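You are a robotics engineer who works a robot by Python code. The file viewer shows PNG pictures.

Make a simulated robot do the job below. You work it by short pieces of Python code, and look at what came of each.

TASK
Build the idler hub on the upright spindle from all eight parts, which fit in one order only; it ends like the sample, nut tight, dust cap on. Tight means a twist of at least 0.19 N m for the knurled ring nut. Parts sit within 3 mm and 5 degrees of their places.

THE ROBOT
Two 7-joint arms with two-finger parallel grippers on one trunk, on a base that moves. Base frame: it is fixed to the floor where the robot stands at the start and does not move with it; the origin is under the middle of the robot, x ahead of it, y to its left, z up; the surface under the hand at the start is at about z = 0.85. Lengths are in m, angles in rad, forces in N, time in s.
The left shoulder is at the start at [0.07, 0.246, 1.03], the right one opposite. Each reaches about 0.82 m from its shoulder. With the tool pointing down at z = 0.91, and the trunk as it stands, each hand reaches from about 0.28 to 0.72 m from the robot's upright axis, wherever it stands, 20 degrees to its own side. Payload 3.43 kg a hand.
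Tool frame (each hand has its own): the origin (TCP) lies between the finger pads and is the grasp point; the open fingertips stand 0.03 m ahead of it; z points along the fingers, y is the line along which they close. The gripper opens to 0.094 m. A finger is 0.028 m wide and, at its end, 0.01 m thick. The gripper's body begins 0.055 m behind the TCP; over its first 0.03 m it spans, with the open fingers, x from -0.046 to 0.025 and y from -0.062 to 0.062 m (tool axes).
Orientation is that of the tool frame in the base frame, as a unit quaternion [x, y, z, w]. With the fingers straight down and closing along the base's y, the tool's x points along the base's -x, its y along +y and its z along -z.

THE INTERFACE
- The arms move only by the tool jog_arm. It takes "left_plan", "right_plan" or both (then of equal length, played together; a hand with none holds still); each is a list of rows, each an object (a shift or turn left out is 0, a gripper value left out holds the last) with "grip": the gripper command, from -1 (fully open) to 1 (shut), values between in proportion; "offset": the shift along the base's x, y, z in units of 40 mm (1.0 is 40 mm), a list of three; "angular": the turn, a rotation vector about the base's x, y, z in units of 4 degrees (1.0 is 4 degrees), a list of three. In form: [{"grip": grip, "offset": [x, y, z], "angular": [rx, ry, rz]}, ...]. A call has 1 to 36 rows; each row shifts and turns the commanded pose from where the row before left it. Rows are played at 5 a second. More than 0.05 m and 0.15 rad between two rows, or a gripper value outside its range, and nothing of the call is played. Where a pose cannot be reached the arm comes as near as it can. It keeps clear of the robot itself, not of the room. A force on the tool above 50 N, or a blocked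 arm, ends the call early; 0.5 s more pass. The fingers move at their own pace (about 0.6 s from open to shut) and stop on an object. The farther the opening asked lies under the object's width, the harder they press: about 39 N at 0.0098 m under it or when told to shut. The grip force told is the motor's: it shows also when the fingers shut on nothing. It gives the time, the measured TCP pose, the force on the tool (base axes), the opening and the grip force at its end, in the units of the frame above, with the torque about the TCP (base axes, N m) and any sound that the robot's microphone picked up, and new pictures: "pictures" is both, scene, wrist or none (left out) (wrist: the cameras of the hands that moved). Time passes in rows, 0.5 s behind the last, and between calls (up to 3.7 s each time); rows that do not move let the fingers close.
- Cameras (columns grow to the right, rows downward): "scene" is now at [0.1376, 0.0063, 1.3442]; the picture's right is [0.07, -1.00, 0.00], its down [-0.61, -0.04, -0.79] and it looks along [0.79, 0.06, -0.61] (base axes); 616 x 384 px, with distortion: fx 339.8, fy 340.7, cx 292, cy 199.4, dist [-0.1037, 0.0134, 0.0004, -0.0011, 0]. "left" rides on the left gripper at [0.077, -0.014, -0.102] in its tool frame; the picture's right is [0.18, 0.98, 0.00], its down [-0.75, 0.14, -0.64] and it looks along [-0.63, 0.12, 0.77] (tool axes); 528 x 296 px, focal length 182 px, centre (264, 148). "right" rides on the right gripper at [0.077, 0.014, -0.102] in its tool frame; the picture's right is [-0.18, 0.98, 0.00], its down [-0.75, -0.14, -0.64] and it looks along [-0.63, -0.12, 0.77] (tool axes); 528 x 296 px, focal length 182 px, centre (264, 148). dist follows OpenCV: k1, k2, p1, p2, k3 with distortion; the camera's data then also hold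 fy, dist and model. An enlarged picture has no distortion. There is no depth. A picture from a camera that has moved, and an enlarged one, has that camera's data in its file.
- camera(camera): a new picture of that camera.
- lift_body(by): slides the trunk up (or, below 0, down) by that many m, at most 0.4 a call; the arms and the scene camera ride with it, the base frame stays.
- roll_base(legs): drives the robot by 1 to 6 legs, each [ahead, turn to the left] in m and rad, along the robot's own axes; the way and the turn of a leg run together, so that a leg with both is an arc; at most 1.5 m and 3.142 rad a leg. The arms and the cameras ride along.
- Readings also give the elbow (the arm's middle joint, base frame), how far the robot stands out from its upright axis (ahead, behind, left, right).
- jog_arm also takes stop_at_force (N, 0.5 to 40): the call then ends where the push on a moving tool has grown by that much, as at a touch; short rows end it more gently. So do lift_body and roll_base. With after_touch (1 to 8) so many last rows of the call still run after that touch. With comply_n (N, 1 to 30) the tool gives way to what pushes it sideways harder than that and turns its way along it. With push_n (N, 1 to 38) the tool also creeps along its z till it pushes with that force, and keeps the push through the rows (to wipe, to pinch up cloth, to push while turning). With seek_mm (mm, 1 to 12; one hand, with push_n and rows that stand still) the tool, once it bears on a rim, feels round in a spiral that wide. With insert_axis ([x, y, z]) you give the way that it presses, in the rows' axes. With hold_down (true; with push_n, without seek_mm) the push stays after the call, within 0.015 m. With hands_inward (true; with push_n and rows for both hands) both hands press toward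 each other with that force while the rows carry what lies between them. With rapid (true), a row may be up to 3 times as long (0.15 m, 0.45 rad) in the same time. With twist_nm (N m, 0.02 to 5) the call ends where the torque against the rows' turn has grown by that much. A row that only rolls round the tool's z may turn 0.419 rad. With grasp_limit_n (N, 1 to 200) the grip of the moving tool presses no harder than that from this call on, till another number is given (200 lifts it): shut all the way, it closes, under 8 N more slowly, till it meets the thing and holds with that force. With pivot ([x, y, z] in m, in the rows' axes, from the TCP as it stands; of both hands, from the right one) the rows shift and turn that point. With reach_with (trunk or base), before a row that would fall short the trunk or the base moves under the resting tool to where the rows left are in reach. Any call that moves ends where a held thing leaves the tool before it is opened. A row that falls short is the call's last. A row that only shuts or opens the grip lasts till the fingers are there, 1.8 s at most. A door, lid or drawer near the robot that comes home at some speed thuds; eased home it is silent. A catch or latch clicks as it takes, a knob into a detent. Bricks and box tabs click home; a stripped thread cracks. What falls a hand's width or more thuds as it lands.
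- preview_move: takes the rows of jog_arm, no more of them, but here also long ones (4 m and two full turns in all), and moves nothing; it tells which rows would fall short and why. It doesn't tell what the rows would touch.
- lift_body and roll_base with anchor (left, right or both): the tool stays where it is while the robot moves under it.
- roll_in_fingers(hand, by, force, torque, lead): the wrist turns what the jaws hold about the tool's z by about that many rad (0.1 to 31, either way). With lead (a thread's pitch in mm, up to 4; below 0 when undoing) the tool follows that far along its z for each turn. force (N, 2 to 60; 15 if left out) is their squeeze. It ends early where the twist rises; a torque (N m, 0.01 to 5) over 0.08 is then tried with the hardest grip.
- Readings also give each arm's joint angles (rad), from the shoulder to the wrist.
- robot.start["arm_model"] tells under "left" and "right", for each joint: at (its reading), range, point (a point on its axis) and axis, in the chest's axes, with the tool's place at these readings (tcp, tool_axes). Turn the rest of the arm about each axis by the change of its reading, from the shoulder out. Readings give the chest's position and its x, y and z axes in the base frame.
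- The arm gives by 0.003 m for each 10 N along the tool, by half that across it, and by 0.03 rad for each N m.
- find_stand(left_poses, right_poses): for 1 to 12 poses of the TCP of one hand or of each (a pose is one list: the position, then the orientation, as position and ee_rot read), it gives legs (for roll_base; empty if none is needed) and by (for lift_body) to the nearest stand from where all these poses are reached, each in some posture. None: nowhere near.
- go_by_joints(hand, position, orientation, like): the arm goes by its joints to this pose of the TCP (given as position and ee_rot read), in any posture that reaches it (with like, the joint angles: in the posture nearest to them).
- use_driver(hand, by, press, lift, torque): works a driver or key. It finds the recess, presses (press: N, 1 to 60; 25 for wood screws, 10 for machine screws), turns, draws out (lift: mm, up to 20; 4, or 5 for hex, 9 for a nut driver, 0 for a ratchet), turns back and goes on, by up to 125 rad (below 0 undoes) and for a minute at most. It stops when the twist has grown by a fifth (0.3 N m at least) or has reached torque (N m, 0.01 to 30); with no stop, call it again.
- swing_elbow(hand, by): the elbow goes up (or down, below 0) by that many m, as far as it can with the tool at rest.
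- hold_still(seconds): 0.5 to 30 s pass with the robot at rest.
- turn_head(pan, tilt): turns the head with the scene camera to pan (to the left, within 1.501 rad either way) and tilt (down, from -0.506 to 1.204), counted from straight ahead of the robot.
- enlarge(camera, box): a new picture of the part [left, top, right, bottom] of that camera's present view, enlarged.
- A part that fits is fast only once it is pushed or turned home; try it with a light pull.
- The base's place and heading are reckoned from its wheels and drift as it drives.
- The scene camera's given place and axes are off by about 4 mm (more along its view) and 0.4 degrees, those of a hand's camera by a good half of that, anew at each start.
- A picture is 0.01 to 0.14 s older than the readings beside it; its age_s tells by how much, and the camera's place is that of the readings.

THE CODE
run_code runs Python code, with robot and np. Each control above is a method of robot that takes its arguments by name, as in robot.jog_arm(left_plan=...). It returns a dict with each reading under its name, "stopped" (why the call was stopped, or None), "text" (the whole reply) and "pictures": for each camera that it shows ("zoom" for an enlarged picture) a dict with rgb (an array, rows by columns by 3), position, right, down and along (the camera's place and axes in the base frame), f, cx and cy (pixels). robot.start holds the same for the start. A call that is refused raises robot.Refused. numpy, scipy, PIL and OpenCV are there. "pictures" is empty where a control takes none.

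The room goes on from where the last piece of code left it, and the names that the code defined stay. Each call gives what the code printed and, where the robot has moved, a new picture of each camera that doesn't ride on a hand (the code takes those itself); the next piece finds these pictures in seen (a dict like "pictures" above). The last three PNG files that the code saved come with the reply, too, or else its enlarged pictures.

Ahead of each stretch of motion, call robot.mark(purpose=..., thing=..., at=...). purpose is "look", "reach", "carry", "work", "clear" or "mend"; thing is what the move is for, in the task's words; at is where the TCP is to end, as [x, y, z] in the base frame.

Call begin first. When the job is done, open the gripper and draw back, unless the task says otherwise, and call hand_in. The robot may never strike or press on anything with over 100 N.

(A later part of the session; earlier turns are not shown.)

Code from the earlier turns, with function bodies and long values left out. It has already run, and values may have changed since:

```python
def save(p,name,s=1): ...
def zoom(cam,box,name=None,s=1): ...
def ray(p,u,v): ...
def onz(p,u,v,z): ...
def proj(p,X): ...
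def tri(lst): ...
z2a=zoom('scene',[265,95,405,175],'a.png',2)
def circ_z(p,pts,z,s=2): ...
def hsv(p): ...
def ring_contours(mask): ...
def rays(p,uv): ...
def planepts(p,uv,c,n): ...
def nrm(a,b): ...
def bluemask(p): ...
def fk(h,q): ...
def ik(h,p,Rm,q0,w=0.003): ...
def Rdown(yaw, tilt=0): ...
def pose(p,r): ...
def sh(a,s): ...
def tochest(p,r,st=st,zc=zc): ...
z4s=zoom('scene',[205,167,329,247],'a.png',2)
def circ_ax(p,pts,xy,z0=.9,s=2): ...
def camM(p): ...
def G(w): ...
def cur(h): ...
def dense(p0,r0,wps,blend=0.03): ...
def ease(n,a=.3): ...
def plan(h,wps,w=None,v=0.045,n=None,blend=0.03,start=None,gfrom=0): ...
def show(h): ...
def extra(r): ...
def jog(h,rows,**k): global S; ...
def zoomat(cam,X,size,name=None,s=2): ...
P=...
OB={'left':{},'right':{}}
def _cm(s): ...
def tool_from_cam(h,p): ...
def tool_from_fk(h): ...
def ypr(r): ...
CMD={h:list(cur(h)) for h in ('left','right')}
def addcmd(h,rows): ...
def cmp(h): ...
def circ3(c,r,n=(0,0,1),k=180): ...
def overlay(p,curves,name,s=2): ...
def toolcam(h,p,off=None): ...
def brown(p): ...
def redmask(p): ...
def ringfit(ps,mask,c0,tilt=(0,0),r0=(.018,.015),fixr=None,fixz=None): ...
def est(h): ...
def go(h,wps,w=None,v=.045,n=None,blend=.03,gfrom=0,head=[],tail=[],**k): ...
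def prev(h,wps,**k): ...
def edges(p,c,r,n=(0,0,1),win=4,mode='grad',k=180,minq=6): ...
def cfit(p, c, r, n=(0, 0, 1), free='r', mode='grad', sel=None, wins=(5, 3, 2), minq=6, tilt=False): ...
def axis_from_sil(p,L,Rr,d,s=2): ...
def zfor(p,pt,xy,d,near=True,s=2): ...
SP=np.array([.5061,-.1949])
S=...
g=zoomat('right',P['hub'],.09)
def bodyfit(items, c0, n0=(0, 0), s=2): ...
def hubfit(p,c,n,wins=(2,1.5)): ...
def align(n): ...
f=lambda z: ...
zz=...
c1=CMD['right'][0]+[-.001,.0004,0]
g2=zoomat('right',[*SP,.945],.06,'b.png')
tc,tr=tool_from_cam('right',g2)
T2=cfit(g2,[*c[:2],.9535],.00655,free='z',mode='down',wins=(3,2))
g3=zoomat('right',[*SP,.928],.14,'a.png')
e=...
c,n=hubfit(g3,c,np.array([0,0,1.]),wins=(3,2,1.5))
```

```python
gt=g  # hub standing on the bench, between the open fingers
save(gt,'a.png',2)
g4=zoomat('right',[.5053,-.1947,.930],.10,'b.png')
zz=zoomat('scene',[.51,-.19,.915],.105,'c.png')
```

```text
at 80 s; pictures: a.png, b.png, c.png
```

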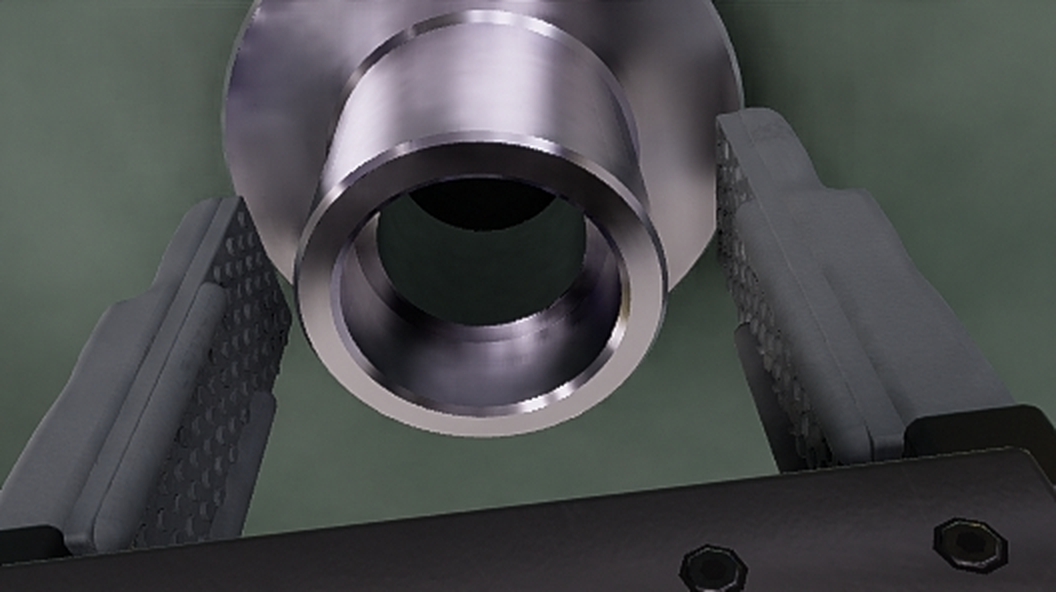

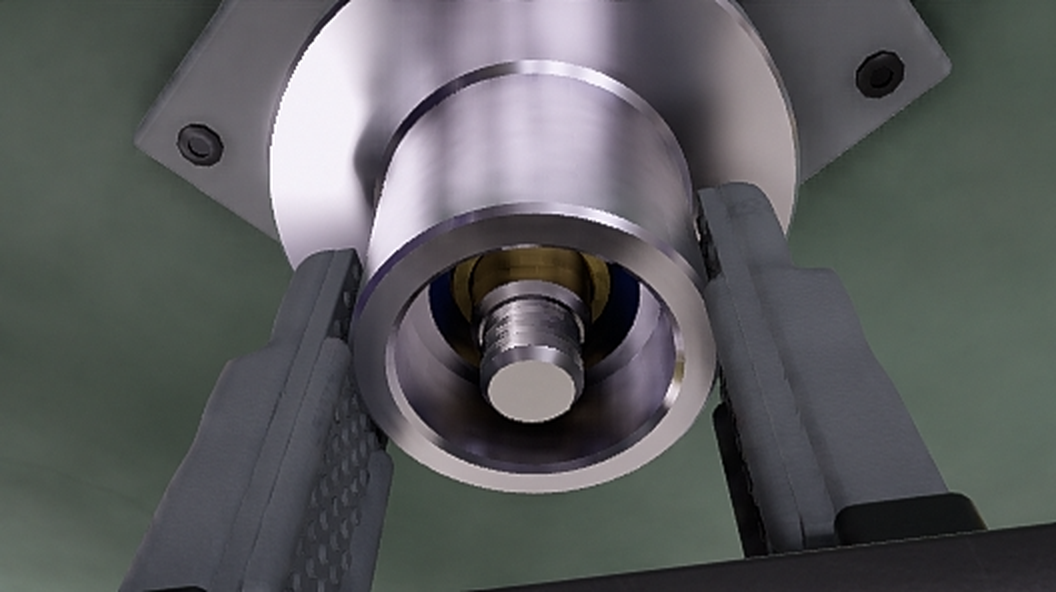

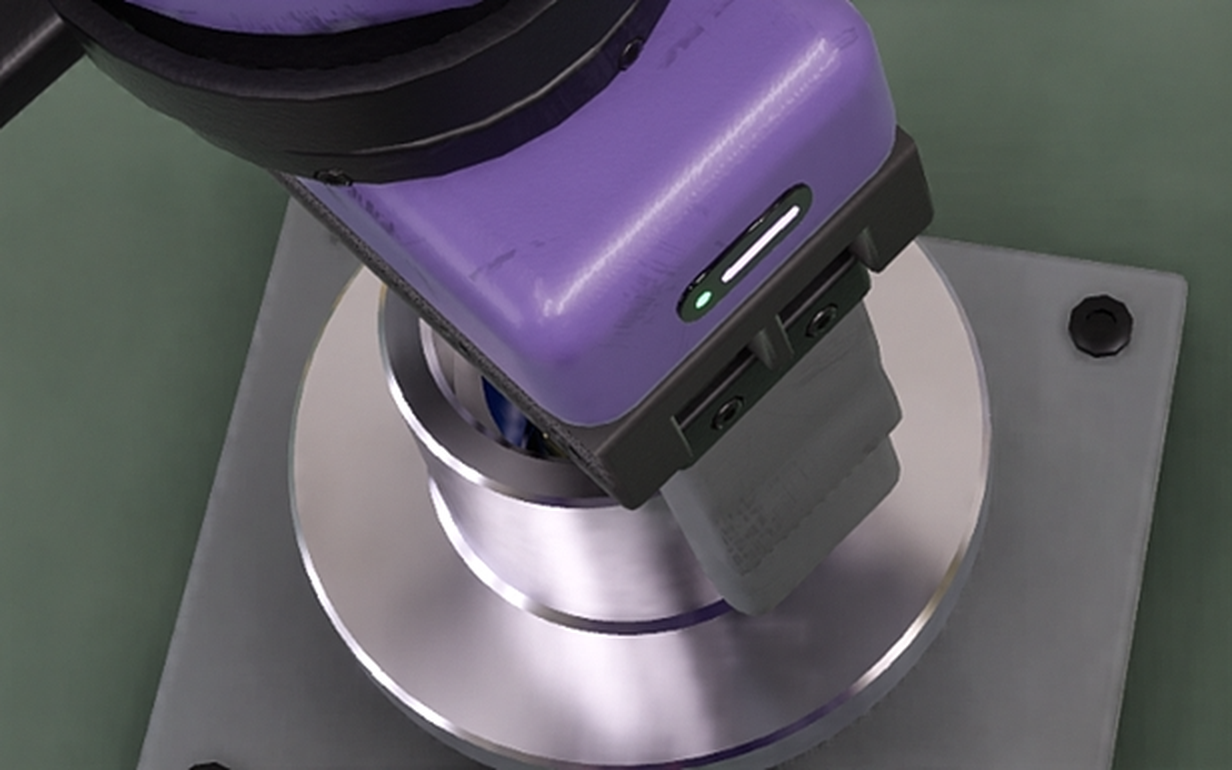

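```python
c=circ_z(gt,[(330,283),(631,283),(482,174),(482,416)],.9035); print(c)
F1=cfit(gt,[*c[:2],.9035],c[2],wins=(1.5,1.2))
c=circ_z(gt,[(299,283),(663,283),(482,141),(482,437)],.9035)
F2=cfit(gt,[*c[:2],.9035],c[2],wins=(1.5,1.2))
xy=(F1[0][:2]+F2[0][:2])/2
print('fillet',zfor(gt,(483,10),xy,.060),zfor(gt,(483,22),xy,.057),'od ch',zfor(gt,(482,130),xy,.057))
print('flange',circ_ax(gt,[(222,115),(744,105),(255,2),(712,2),(290,284),(668,290)],xy,.858))
print('step',circ_ax(gt,[(377,230),(587,230),(483,327)],xy,.886), zfor(gt,(483,231),xy,.035,near=False))
MOD=[(F1[1],0),(F2[1],0),(.030,zfor(gt,(483,10),xy,.060)-.9035),(.0285,zfor(gt,(483,22),xy,.057)-.9035),(.05,-.0455)]
def hubfit(p,c,n,wins=(1.5,1.2)):
    for win in wins:
        it=[(p,edges(p,c+h*n,r_,n,win=win)[0],r_,h) for r_,h in MOD]
        c,n,e=bodyfit(it,c,n[:2]/n[2],s=1)
    print(c,n,round(e,2),'tilt',np.degrees(np.arccos(n[2])).round(2),'bottom',c-.055*n); return c,n
hubfit(gt,np.array([*xy,.9035]),np.array([0,0,1.]))
c,n,e=bodyfit([(g4,[(386,350),(686,350),(535,243),(535,473)],*MOD[0]),(g4,[(358,350),(535,213),(535,493)],*MOD[1]),(g4,[(535,60)],*MOD[2]),(g4,[(267,165),(802,170)],*MOD[4])],[.505,-.195,.95]); print(c,n,e,c-.055*n)
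c,n=hubfit(g4,c,n); hc,hn=c,n
overlay(g4,[circ3(c+h*n,r_,n,k=50) for r_,h in MOD],'a.png')
c,n,e=bodyfit([(zz,[(386,335),(410,405),(490,477),(580,497)],*MOD[1]),(zz,[(420,330),(470,425),(540,458)],*MOD[0]),(zz,[(630,635),(510,604),(430,490),(715,613)],*MOD[2]),(zz,[(288,465),(994,440),(360,262),(912,238),(395,680),(880,680)],*MOD[4])],[.507,-.19,.945]);print(c,n,e)
c,n=hubfit(zz,c,n)
overlay(zz,[circ3(c+h*n,r_,n,k=50) for r_,h in MOD],'b.png')
cfit(z4s,[.5092,-.192,.8675],.03,free='z',mode='up',sel=lambda E:E[:,1]<370)
print(onz(z4s,964/2,181/2,.862),onz(zz,1101/2,326/2,.862))
```

```text
[ 0.683  -0.2986  0.0233]
   c [ 0.6831 -0.2987  0.9035] d 46.64 n [0. 0. 1.] inl 166 / 166 rms 0.22
   c [ 0.6831 -0.2988  0.9035] d 56.32 n [0. 0. 1.] inl 179 / 179 rms 0.21
fillet 0.8547 0.8565 od ch 0.9008
flange [0.8556 0.1023 0.0018]
step [0.8844 0.0364 0.0009] 0.8513
[ 0.683  -0.2987  0.9036] [-0.0003 -0.0024  1.    ] 0.2 tilt 0.14 bottom [ 0.6831 -0.2986  0.8486]
[ 0.5064 -0.1949  0.9477] [-0.0334  0.042   0.9986] 0.7892775819574724 [ 0.5082 -0.1972  0.8928]
[ 0.5063 -0.1953  0.9476] [-0.0325  0.0428  0.9986] 0.29 tilt 3.08 bottom [ 0.5081 -0.1976  0.8926]
[ 0.5137 -0.1886  0.9362] [-0.031   0.041   0.9987] 0.5771401197717165
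[ 0.5142 -0.1883  0.9347] [-0.0354  0.0431  0.9984] 0.37 tilt 3.2 bottom [ 0.5162 -0.1907  0.8798]
   c [ 0.5076 -0.1926  0.8701] d 60.00 n [0. 0. 1.] inl 74 / 86 rms 0.15
[ 0.5406 -0.2612  0.862 ] [ 0.5405 -0.261   0.862 ]
at 80 s; pictures: a.png, b.png
```

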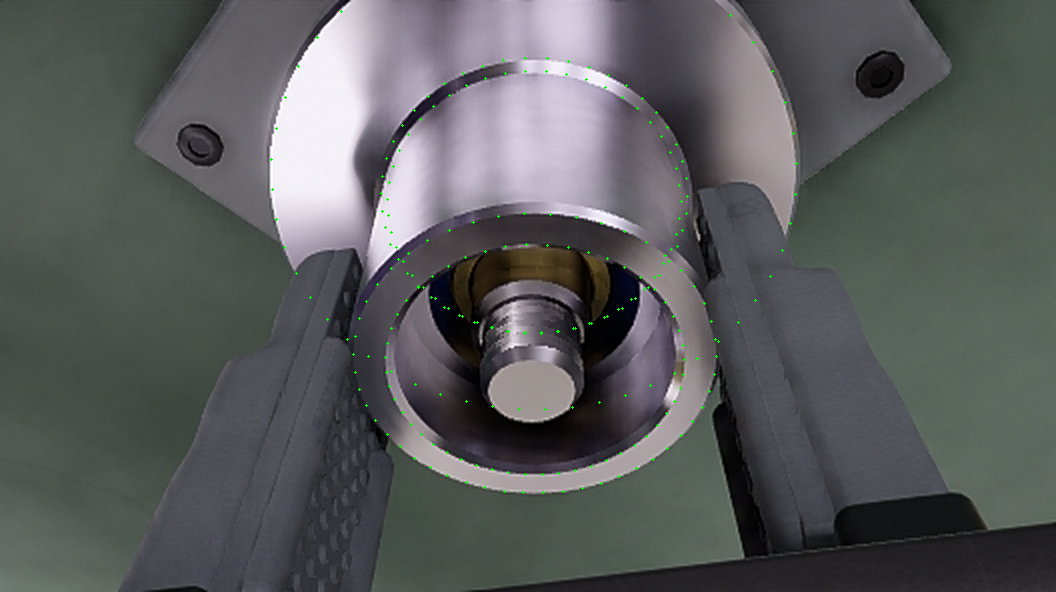

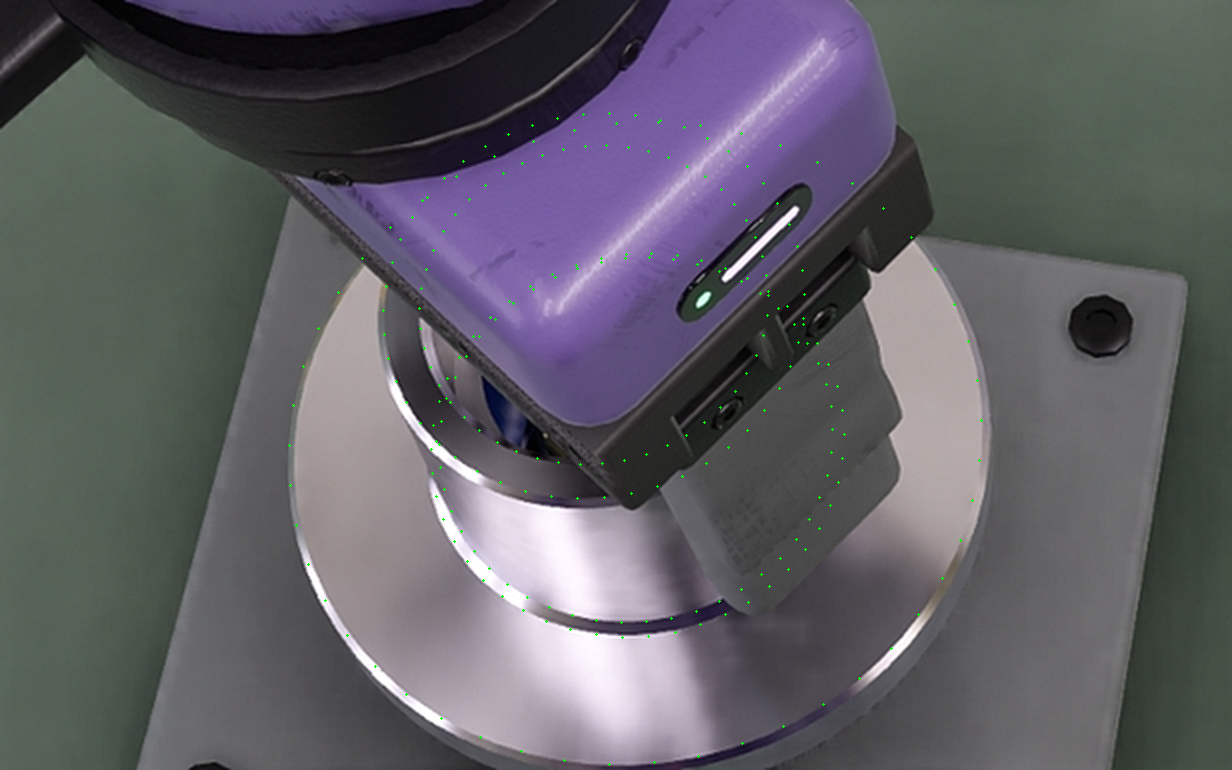

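```python
k=.974; MOD=[(r_*k,h*k) for r_,h in MOD[:4]]+[(.0498,-.0467)]
hc2=g4['position']+k*(hc-g4['position']); hc2,hn=hubfit(g4,hc2,hn)
tc,tr=tool_from_cam('right',g4)
CMD['right'][0][2]=.956
dR=align(hn); off=dR.apply(hc2-tc); bias=CMD['right'][0]-tc; Rn=dR*CMD['right'][1]
f=lambda z: np.array([.5051,-.1942,z])-off+bias
print(f(.9515),ypr(Rn))
r=go('right',[(f(.9515),Rn),(f(.938),)],v=.003,blend=.001,stop_at_force=10)
g4=zoomat('right',[.5053,-.1947,.925],.10,'b.png')
tc2,tr2=tool_from_cam('right',g4)
c,n=hubfit(g4,tc2+off,np.array([0,0,1.]),wins=(3,2,1.5,1.2))
T2=cfit(g4,[.5055,-.195,.9535],.00655,free='z',mode='down',wins=(8,4,2))
```

```text
[ 0.5051 -0.1932  0.95  ] [-0.0322  0.0446  0.9985] 0.25 tilt 3.15 bottom [ 0.5069 -0.1957  0.8951]
[ 0.5053 -0.1939  0.9576] [-50.    -4.31  -0.18]
right p [ 0.5065 -0.1936  0.9568] ypr [-49.94  -4.3   -0.27] F [0.8, -1.4, -10.3] T [-0.11, -0.08, 0.03] w 0.0554 gf 38.1 q [2.159, 0.365, 1.145, 2.145, 1.515, 1.433, -0.929] stop: stopped in row 12 (right hand): the force on the tool changed by as much as was asked; the commanded pose now lies on the row's line, as far along as the tool got
  > right joints allow a turn about the tool's z of: [4.712, -1.92]
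  > stopped in row 12 (right hand): the force on the tool changed by as much as was asked; the commanded pose now lies on the row's line, as far along as the tool got
  est [ 0.5055 -0.1941  0.9564] [-49.93  -4.38  -0.36] cmd [ 0.5053 -0.1939  0.9441] [-50.    -4.31  -0.18]
  (cmd uncertain)
[ 0.5054 -0.1961  0.9502] [-0.0035  0.0071  1.    ] 0.24 tilt 0.45 bottom [ 0.5056 -0.1964  0.8952]
   c [ 0.5044 -0.1953  0.9535] d 13.10 n [0. 0. 1.] inl 163 / 163 rms 0.15
at 83 s; pictures: scene, b.png
```

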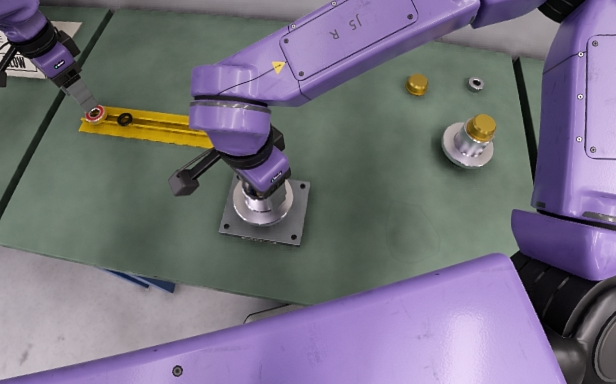

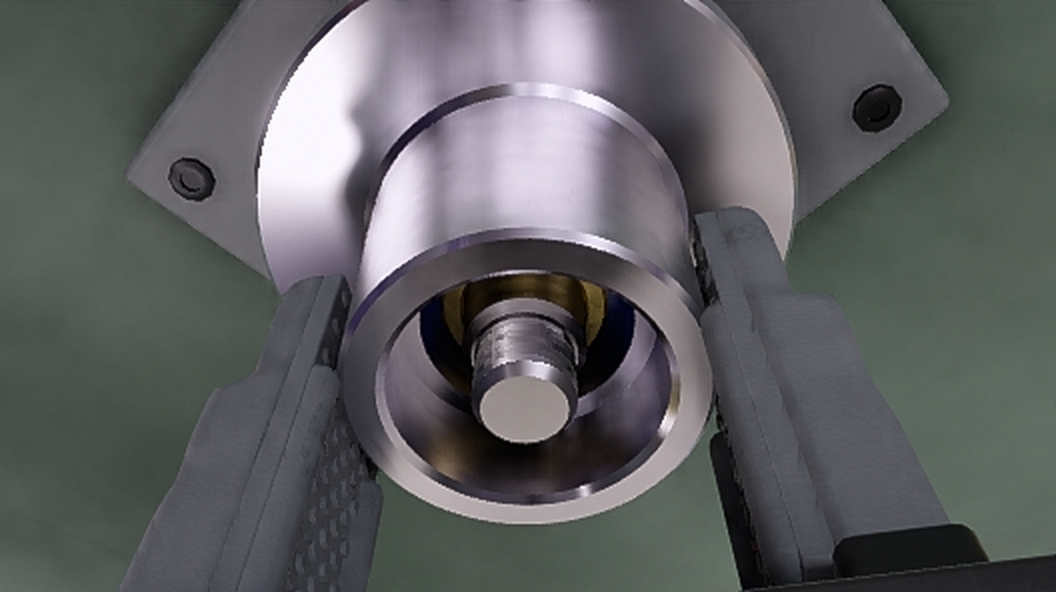

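```python
robot.mark(purpose='work',thing='hub',at=[.5053,-.194,.948])
r=jog('right',[{}]*8,push_n=22,seek_mm=3,insert_axis=[0,0,-1])
a,b=est('right'); print(a,ypr(b))
g4=zoomat('right',[.5053,-.1947,.925],.10,'b.png')
tc2,tr2=tool_from_cam('right',g4)
c,n=hubfit(g4,tc2+off,np.array([0,0,1.]),wins=(3,2,1.5,1.2))
T2=cfit(g4,[.5055,-.195,.9535],.00655,free='z',mode='down',wins=(8,4,2))
```

```text
right p [ 0.506  -0.1954  0.9504] ypr [-50.2   -4.04  -0.26] F [-0.3, -3.1, -7.9] T [-0.07, 0.03, 0.02] w 0.0554 gf 39.2 q [2.147, 0.368, 1.136, 2.152, 1.501, 1.414, -0.913] stop: stopped in row 8 (right hand): it sank and bears again, or is held from two sides; the commanded pose is now the measured one
  > left_mean force: [-0.14, 0.1, 0.01]
  > right_mean force: [2.64, -2.71, -1.79]
  > right joints allow a turn about the tool's z of: [4.712, -2.094]
  > the right tool went since the first touch: [0.0008, -0.0014, -0.0068]
  > stopped in row 8 (right hand): it sank and bears again, or is held from two sides; the commanded pose is now the measured one
[ 0.5056 -0.1948  0.9501] [-50.08  -4.08  -0.17]
[ 0.5059 -0.1963  0.9439] [-0.003  -0.0002  1.    ] 0.26 tilt 0.17 bottom [ 0.5061 -0.1963  0.8889]
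   c [ 0.5051 -0.1948  0.9534] d 13.10 n [0. 0. 1.] inl 163 / 163 rms 0.20
at 86 s; pictures: scene, b.png
```

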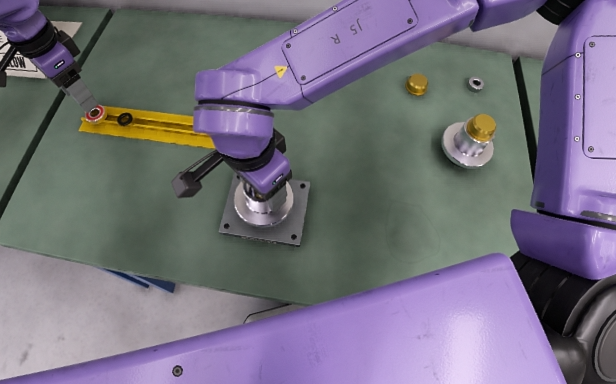

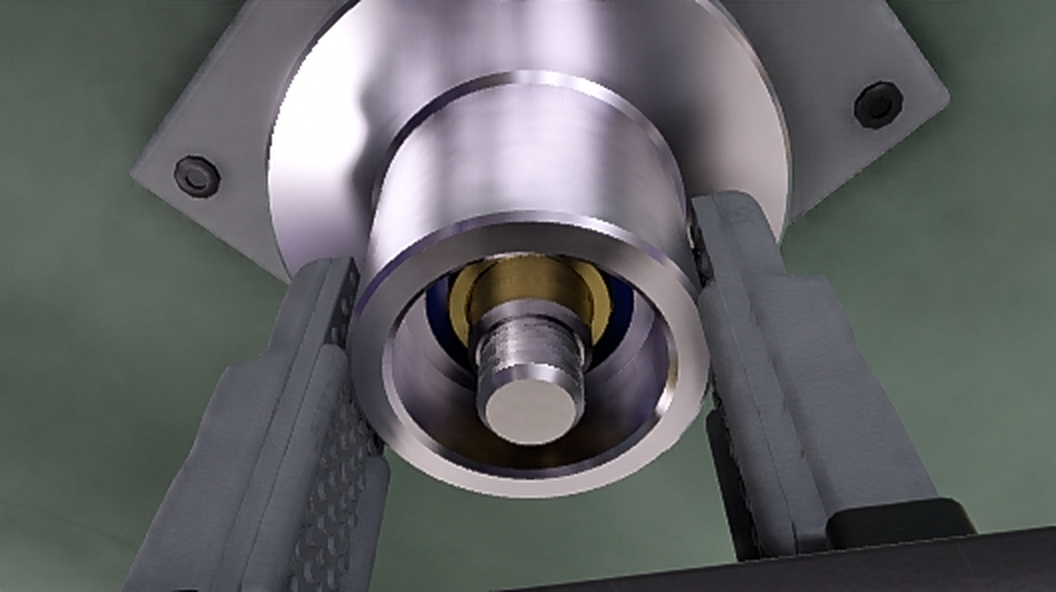

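```python
robot.mark(purpose='clear',thing='hub',at=[.5056,-.195,1.02])
jog('right',[{'grip':G(.072)}])
a,b=est('right'); CMD['right']=[a,b]
wp=[([a[0],a[1],1.025],),([.72,-.50,1.03],Rdown(-68)),([.754,-.670,.99],Rdown(-75)),([.754,-.670,.945],)]
if prev('right',wp):
    robot.mark(purpose='reach',thing='knurled ring nut',at=[.754,-.670,.945])
    go('right',wp,w=.055,blend=.025,gfrom=6)
    g=zoomat('right',P['nut'],.06,'a.png'); OB['right']['nut'].append(g)
    zz=zoomat('scene',[.51,-.19,.905],.12,'c.png')
```

```text
right p [ 0.5061 -0.1949  0.9504] ypr [-50.11  -4.57   0.24] F [-0.3, -0.3, -0.5] T [0.0, 0.01, 0.0] w 0.0723 gf 0.0 q [2.147, 0.365, 1.133, 2.154, 1.492, 1.412, -0.906] stop: None
  > left_mean force: [-0.2, -0.21, 0.04]
  > right_mean force: [-0.35, -1.1, -2.18]
  > right joints allow a turn about the tool's z of: [4.712, -2.094]
18 every row is in reach
right p [ 0.7556 -0.6716  0.9454] ypr [-74.89   0.36  -0.28] F [0.0, -0.6, 1.0] T [0.04, -0.02, 0.0] w 0.0555 gf 0.1 q [2.272, 1.169, 0.614, 1.312, 1.414, 1.634, -2.178] stop: None
  > right joints allow a turn about the tool's z of: [5.236, -0.698]
  est [ 0.7547 -0.6705  0.9455] [-74.91   0.28  -0.31] cmd [ 0.754 -0.67   0.945] [-75.   0.   0.]
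at 91 s; pictures: scene, a.png, c.png
```

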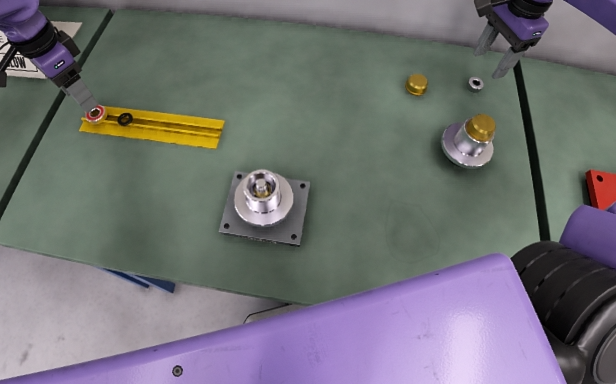

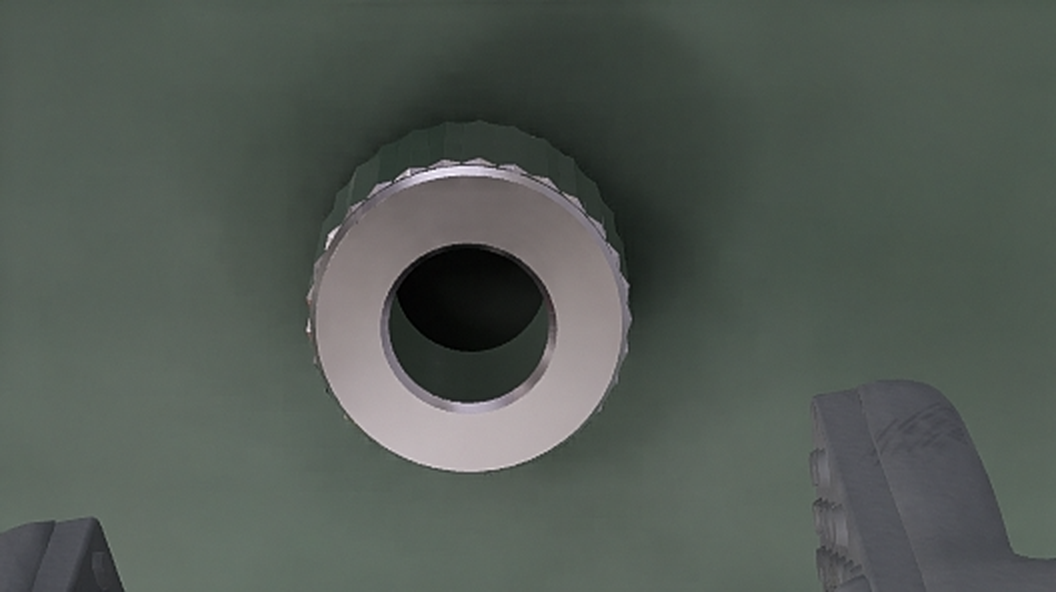

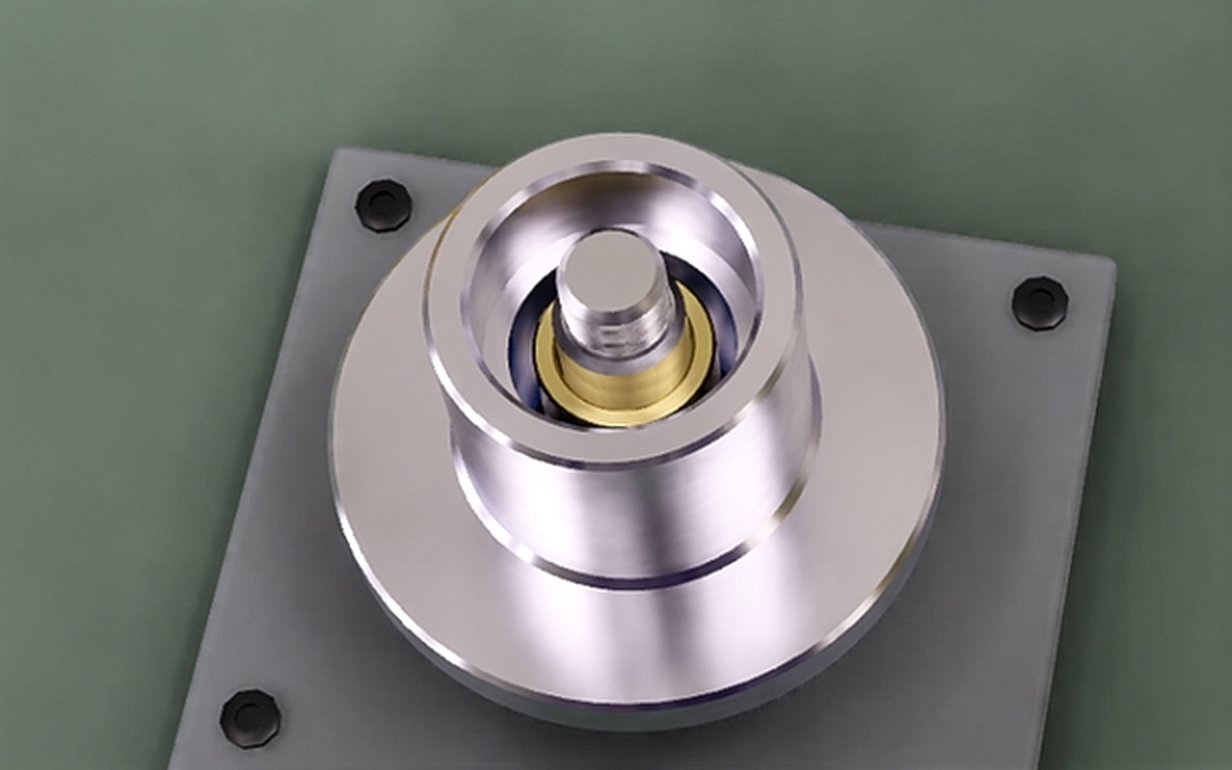

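```python
t=circ_z(zz,[(566,271),(657,271),(611,230),(611,312)],.9535); print(t)
t=cfit(zz,[*t[:2],.9535],t[2],wins=(1.5,1.2))[0]
print('top in',circ_ax(zz,[(460,297),(764,297),(612,160),(612,432)],t[:2],.944),'top out',circ_ax(zz,[(428,300),(797,300),(615,133),(612,464)],t[:2],.944))
print('flange',circ_ax(zz,[(327,435),(946,430),(640,711),(440,214),(800,187)],t[:2],.898))
print('step',circ_ax(zz,[(507,350),(738,350),(555,270),(680,257)],t[:2],.927),'spacer',circ_ax(zz,[(533,345),(713,345),(622,425)],t[:2],.927))
c,n=hubfit(zz,np.array([*t[:2],.9445]),np.array([0,0,1.]),wins=(3,2,1.5,1.2))
# sample, in the side-on picture from the start: flange edge against the black foot
s0=circ_z(z2a,[(822,465),(1193,480),(1000,566),(917,367),(1132,400)],.882); print(s0)
print('foot bottom',zfor(z2a,(1000,631),s0[:2],.060*s0[2]/.05),'foot top',zfor(z2a,(1000,611),s0[:2],.060*s0[2]/.05),'hub top',zfor(z2a,(1040,376),s0[:2],.057*s0[2]/.05),'cap top',circ_ax(z2a,[(977,245),(1125,250),(1050,209),(1050,283)],s0[:2],.95))
gl=zoomat('left',P['red'],.06); q=toolcam('left',gl)
x,e=ringfit([q],redmask,np.array([0,0,.07]),r0=(.018,.0125),fixz=.072); print(x,e)
A=cfit(q,x[:3]+[0,0,.0007],.021,wins=(4,2),sel=lambda E:E[:,1]>220,mode='grad')
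print(circ_z(q,[(318,283),(738,283),(530,82),(528,483)],.0727),circ_z(q,[(427,292),(628,292),(528,195),(528,388)],.0727),zfor(q,(530,45),x[:2],.042))
save(gl,'a.png',2)
```

```text
[ 0.5061 -0.1925  0.0066]
   c [ 0.5061 -0.1924  0.9535] d 13.12 n [0. 0. 1.] inl 171 / 171 rms 0.14
top in [0.9464 0.0446 0.0007] top out [0.9459 0.0542 0.0007]
flange [0.9021 0.098  0.0009]
step [0.9278 0.0349 0.0007] spacer [0.9297 0.0272 0.0002]
[ 0.5063 -0.1921  0.9455] [0.0172 0.0074 0.9998] 0.44 tilt 1.07 bottom [ 0.5053 -0.1925  0.8905]
[ 0.5938 -0.5844  0.0511]
foot bottom 0.8462 foot top 0.853 hub top 0.9268 cap top [0.9484 0.0386 0.0009]
[ 0.0016  0.0021  0.072   0.0037 -0.0181  0.0182  0.0126] 0.57
   c [0.0013 0.0022 0.0727] d 40.50 n [0. 0. 1.] inl 116 / 116 rms 0.23
[0.0023 0.0021 0.0208] [0.0025 0.002  0.01  ] 0.085
at 91 s; pictures: a.png
```

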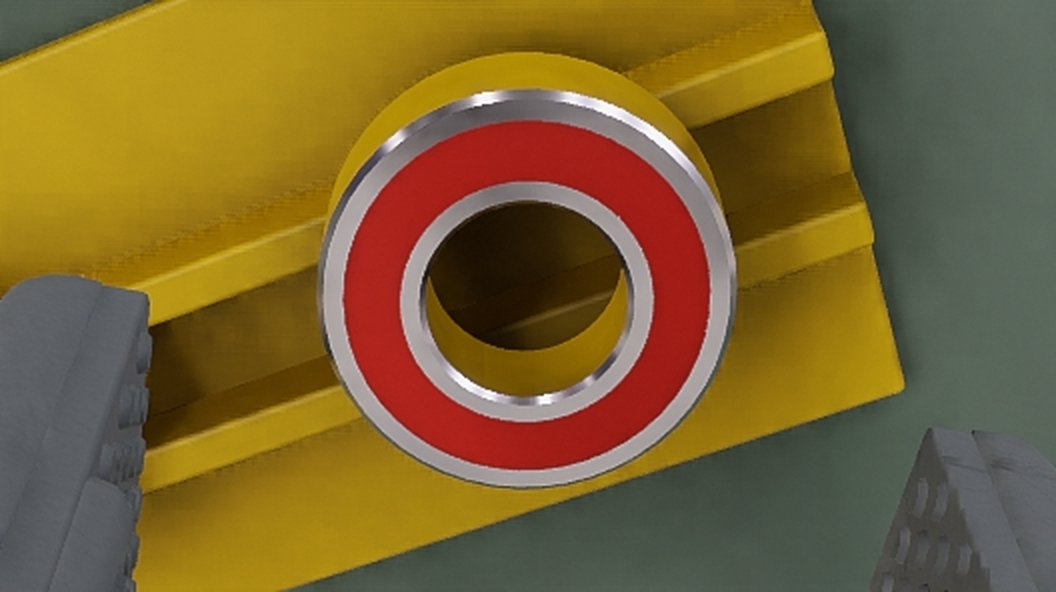

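```python
tgt=CMD['left'][0]+CMD['left'][1].apply([-.0025,.002,.0518])
robot.mark(purpose='reach',thing='red (outer) bearing',at=list(map(float,tgt)))
go('left',[(tgt+[0,0,.025],),(tgt,)],v=.018,blend=.012)
a,b=est('left'); gl=zoomat('left',a+b.apply([.0037,0,.021]),.06,'a.png'); q=toolcam('left',gl)
B=cfit(q,[.0037,.0002,.0212],.0183,free='z',mode='up',wins=(12,6,3,2),tilt=True)
print(ringfit([q],redmask,np.array([0,0,.02]),r0=(.018,.0125),fixr=.031))
```

```text
left p [0.7382 0.1401 0.8979] ypr [-45.18   0.04   0.11] F [0.2, 0.1, 1.0] T [-0.02, -0.01, 0.0] w 0.0579 gf 0.1 q [2.04, 0.318, 0.428, 1.131, -0.276, -1.234, -0.349] stop: None
  > left joints allow a turn about the tool's z of: [2.967, -3.84]
  est [0.7378 0.1413 0.8972] [-45.18   0.07   0.14] cmd [0.7402 0.1406 0.8982] [-45.   0.   0.]
   c [0.003  0.001  0.0204] d 36.60 n [ 0.0016 -0.0093  1.    ] inl 160 / 160 rms 0.14
Traceback (most recent call last):
  File "code62", line 7, in <module>
    print(ringfit([q],redmask,np.array([0,0,.02]),r0=(.018,.0125),fixr=.031))
          ~~~~~~~^^^^^^^^^^^^^^^^^^^^^^^^^^^^^^^^^^^^^^^^^^^^^^^^^^^^^^^^^^^
  File "code19", line 27, in ringfit
    f=least_squares(res,[*c0,*tilt,*r0],loss='soft_l1',x_scale=[.001]*3+[.05]*2+[.001]*2); return f.x,round(float(np.std(f.fun)),2)
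  File "code19", line 23, in res
    out+= [(np.linalg.norm(planepts(p,o+.5,c,n)-c,axis=1)+.5*px-a[5])/px,(np.linalg.norm(planepts(p,i+.5,c,n)-c,axis=1)-.5*px-a[6])/px]
                                                                                                    ~^~~
TypeError: unsupported operand type(s) for +: 'NoneType' and 'float'
at 93 s; pictures: scene, a.png
```

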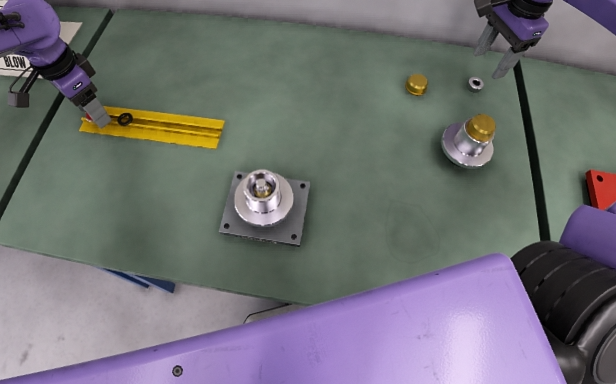

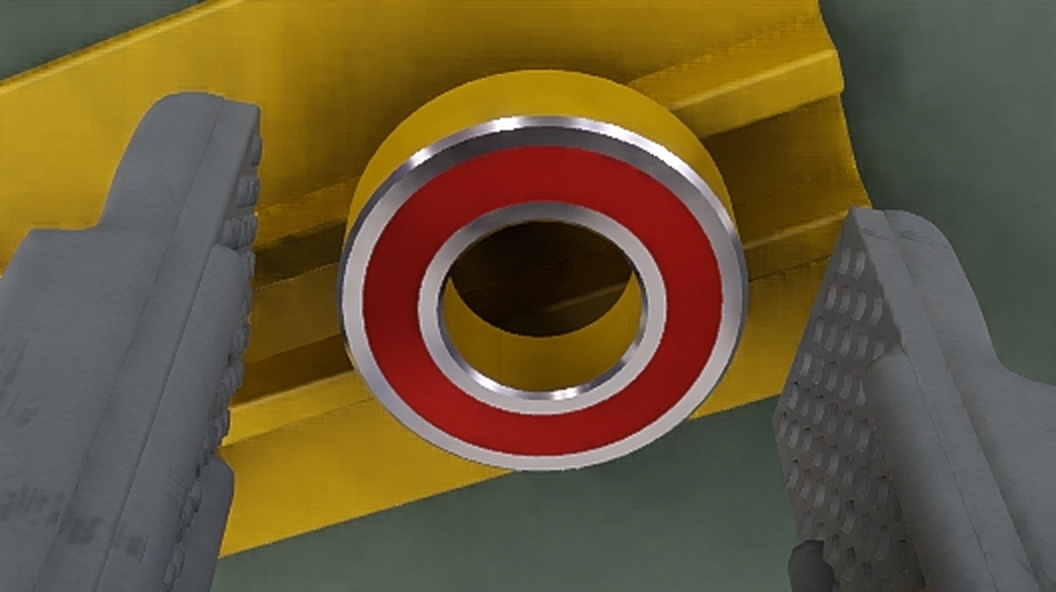

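```python
jog('left',[{'grip':1}])
c0=CMD['left'][0]
wp=[(c0+[0,0,.06],),([.62,-.03,1.01],),([.5059,-.1948,1.012],),([.5059,-.1948,.993],)]
if .037<S['left_width']<.044 and prev('left',wp):
    robot.mark(purpose='carry',thing='red (outer) bearing',at=[*map(float,SP),.973])
    go('left',wp,blend=.02,v=.04)
    a,b=est('left')
    g2=zoomat('left',a+[0,0,-.035],.07,'a.png')
    tc,tr=tool_from_cam('left',g2); print(tc)
    B=cfit(g2,tc+tr.apply([.003,.0005,.0204]),.0183,free='z',mode='up',wins=(8,5,3,2),tilt=True); print(tr.inv().apply(B[0]-tc))
    zz=zoomat('scene',[.51,-.19,.95],.07,'c.png')
```

```text
left p [0.7383 0.1402 0.898 ] ypr [-45.18   0.19   0.17] F [-0.7, -0.1, 1.0] T [0.02, 0.01, 0.03] w 0.0409 gf 39.0 q [2.04, 0.318, 0.428, 1.131, -0.276, -1.234, -0.349] stop: None
  > left_mean force: [-0.08, 0.18, 0.57]
  > right_mean force: [0.15, 0.17, -0.07]
  > left joints allow a turn about the tool's z of: [2.967, -3.84]
14 every row is in reach
left p [ 0.5045 -0.1939  0.993 ] ypr [-45.18   0.19   0.17] F [0.0, 0.3, -0.6] T [0.0, 0.0, 0.03] w 0.0409 gf 39.0 q [2.738, -0.096, 0.848, 1.991, -0.066, -0.977, 0.358] stop: None
  > left joints allow a turn about the tool's z of: [4.887, -2.967]
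  est [ 0.5041 -0.1945  0.9927] [-45.12   0.1    0.12] cmd [ 0.5059 -0.1948  0.993 ] [-45.   0.   0.]
[ 0.5042 -0.1947  0.9929]
   c [ 0.5025 -0.1925  0.9724] d 36.60 n [0.0053 0.0064 1.    ] inl 161 / 161 rms 0.16
[0.0028 0.0004 0.0205]
at 97 s; pictures: scene, a.png, c.png
```

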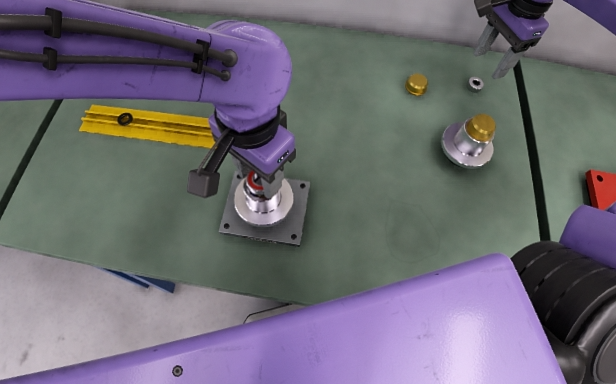

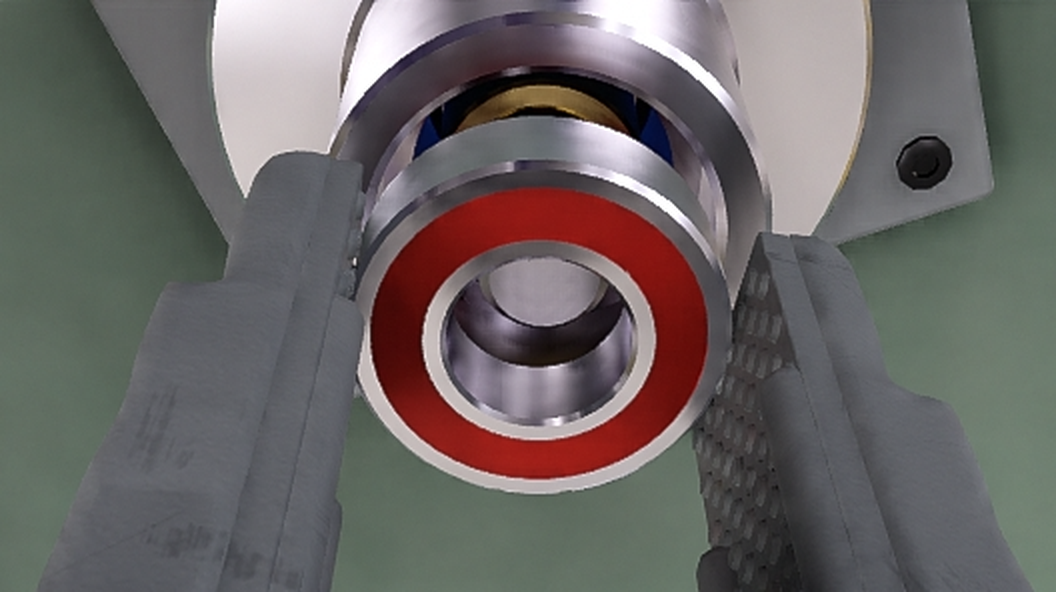

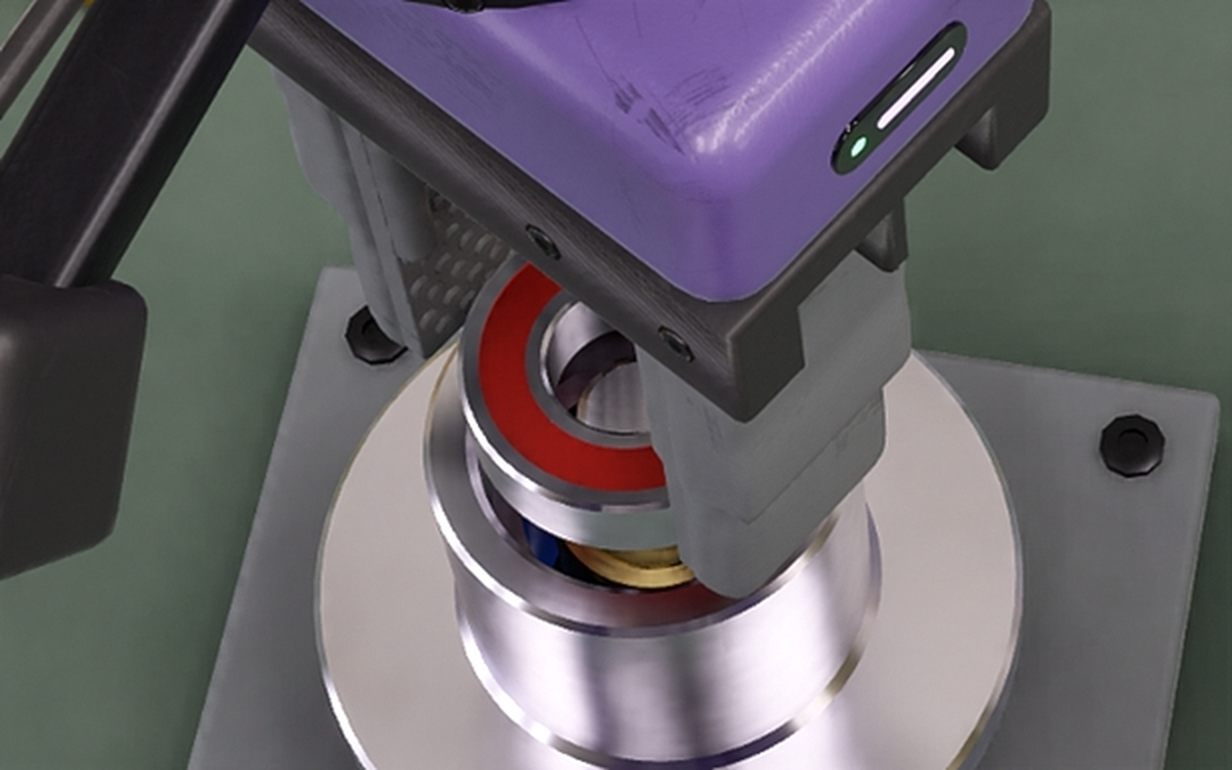

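```python
c=circ_z(g2,[(490,281),(601,281),(546,326)],.955); print(c)
T=cfit(g2,[*c[:2],.955],.00655,wins=(2,1.5),sel=lambda E:E[:,1]>268)
print(circ_z(g2,[(548,25),(335,160),(768,220),(430,55),(680,75)],.947))
dxy=T[0][:2]-B[0][:2]; print(dxy)
if np.linalg.norm(dxy)<.003:
    c1=CMD['left'][0]+[*dxy,0]
    go('left',[(c1-[0,0,.003],),(c1-[0,0,.011],)],v=.005,blend=.002)
    a,b=est('left')
    g2=zoomat('left',a+[0,0,-.025],.06,'a.png')
    tc,tr=tool_from_cam('left',g2); print(tc)
    B=cfit(g2,tc+tr.apply([.003,.0005,.0204]),.0183,free='z',mode='up',wins=(8,5,3,2),tilt=True); print(tr.inv().apply(B[0]-tc))
    T=cfit(g2,[*B[0][:2],.955],.00655,wins=(5,3,2),mode='down')
    T=cfit(g2,T[0],.00655,wins=(2,2),mode='down',free='z')
```

```text
[ 0.5041 -0.1925  0.0067]
   c [ 0.5041 -0.1927  0.955 ] d 13.14 n [0. 0. 1.] inl 99 / 101 rms 0.22
[ 0.5048 -0.1933  0.0278]
[ 0.0015 -0.0002]
left p [ 0.5059 -0.1937  0.9824] ypr [-45.18   0.19   0.17] F [-0.3, -0.1, 0.1] T [0.04, 0.0, 0.01] w 0.0409 gf 39.1 q [2.719, -0.115, 0.836, 1.991, -0.084, -0.944, 0.349] stop: None
  > left joints allow a turn about the tool's z of: [4.887, -1.047]
  est [ 0.5057 -0.194   0.9814] [-45.2    0.14   0.18] cmd [ 0.5074 -0.195   0.982 ] [-45.   0.   0.]
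[ 0.5055 -0.1939  0.9812]
   c [ 0.5038 -0.1915  0.9607] d 36.60 n [0.0059 0.0047 1.    ] inl 162 / 162 rms 0.15
[0.0028 0.0004 0.0205]
   c [ 0.5033 -0.1918  0.955 ] d 13.24 n [0. 0. 1.] inl 167 / 180 rms 0.19
   c [ 0.5026 -0.1913  0.9564] d 13.10 n [0. 0. 1.] inl 167 / 180 rms 0.19
at 99 s; pictures: scene, a.png
```

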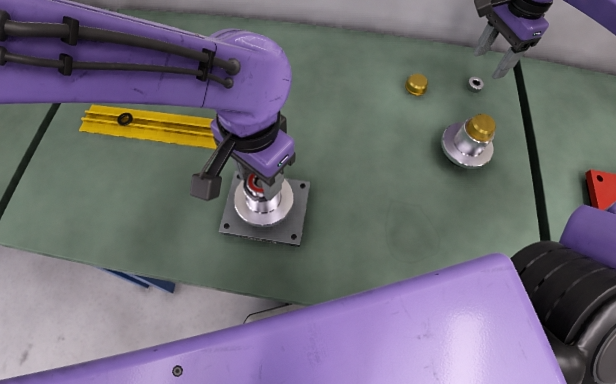

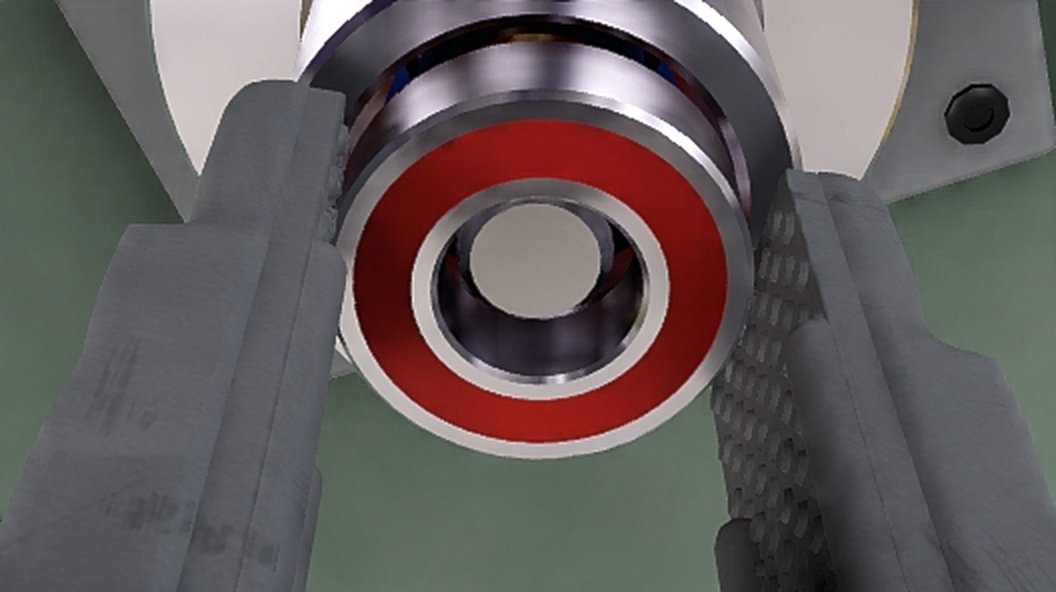

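```python
c1=CMD['left'][0]+[-.0005,-.0003,0]
go('left',[(c1-[0,0,.001],align(nrm(.004,.003))*CMD['left'][1]),(c1-[0,0,.012],)],v=.002,blend=.001,stop_at_force=8)
a,b=est('left')
g2=zoomat('left',a+[0,0,-.025],.06,'a.png')
tc,tr=tool_from_cam('left',g2); print(tc)
B=cfit(g2,tc+tr.apply([.003,.0005,.0204]),.0183,free='z',mode='up',wins=(8,5,3,2),tilt=True); print(tr.inv().apply(B[0]-tc))
T=cfit(g2,[*B[0][:2],.955],.00655,wins=(5,3,2),mode='down')
zz=zoomat('scene',[.51,-.19,.95],.07,'c.png')
```

```text
left p [ 0.5056 -0.1944  0.9765] ypr [-45.18   0.15   0.06] F [-0.3, 0.8, 0.6] T [0.0, 0.01, -0.02] w 0.0409 gf 38.5 q [2.71, -0.124, 0.833, 1.997, -0.091, -0.923, 0.346] stop: stopped in row 9 (left hand): the force on the tool changed by as much as was asked; the commanded pose now lies on the row's line, as far along as the tool got
  > left joints allow a turn about the tool's z of: [4.887, -1.047]
  > stopped in row 9 (left hand): the force on the tool changed by as much as was asked; the commanded pose now lies on the row's line, as far along as the tool got
  est [ 0.5048 -0.1945  0.9758] [-45.2    0.11   0.06] cmd [ 0.5069 -0.1953  0.97  ] [-45.    -0.04   0.28]
  (cmd uncertain)
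[ 0.5051 -0.1945  0.9764]
   c [ 0.5034 -0.1921  0.9559] d 36.60 n [-0.0008  0.0104  0.9999] inl 155 / 155 rms 0.15
[0.0028 0.0004 0.0205]
   c [ 0.5043 -0.1928  0.955 ] d 13.37 n [0. 0. 1.] inl 156 / 156 rms 0.20
at 101 s; pictures: scene, a.png, c.png
```

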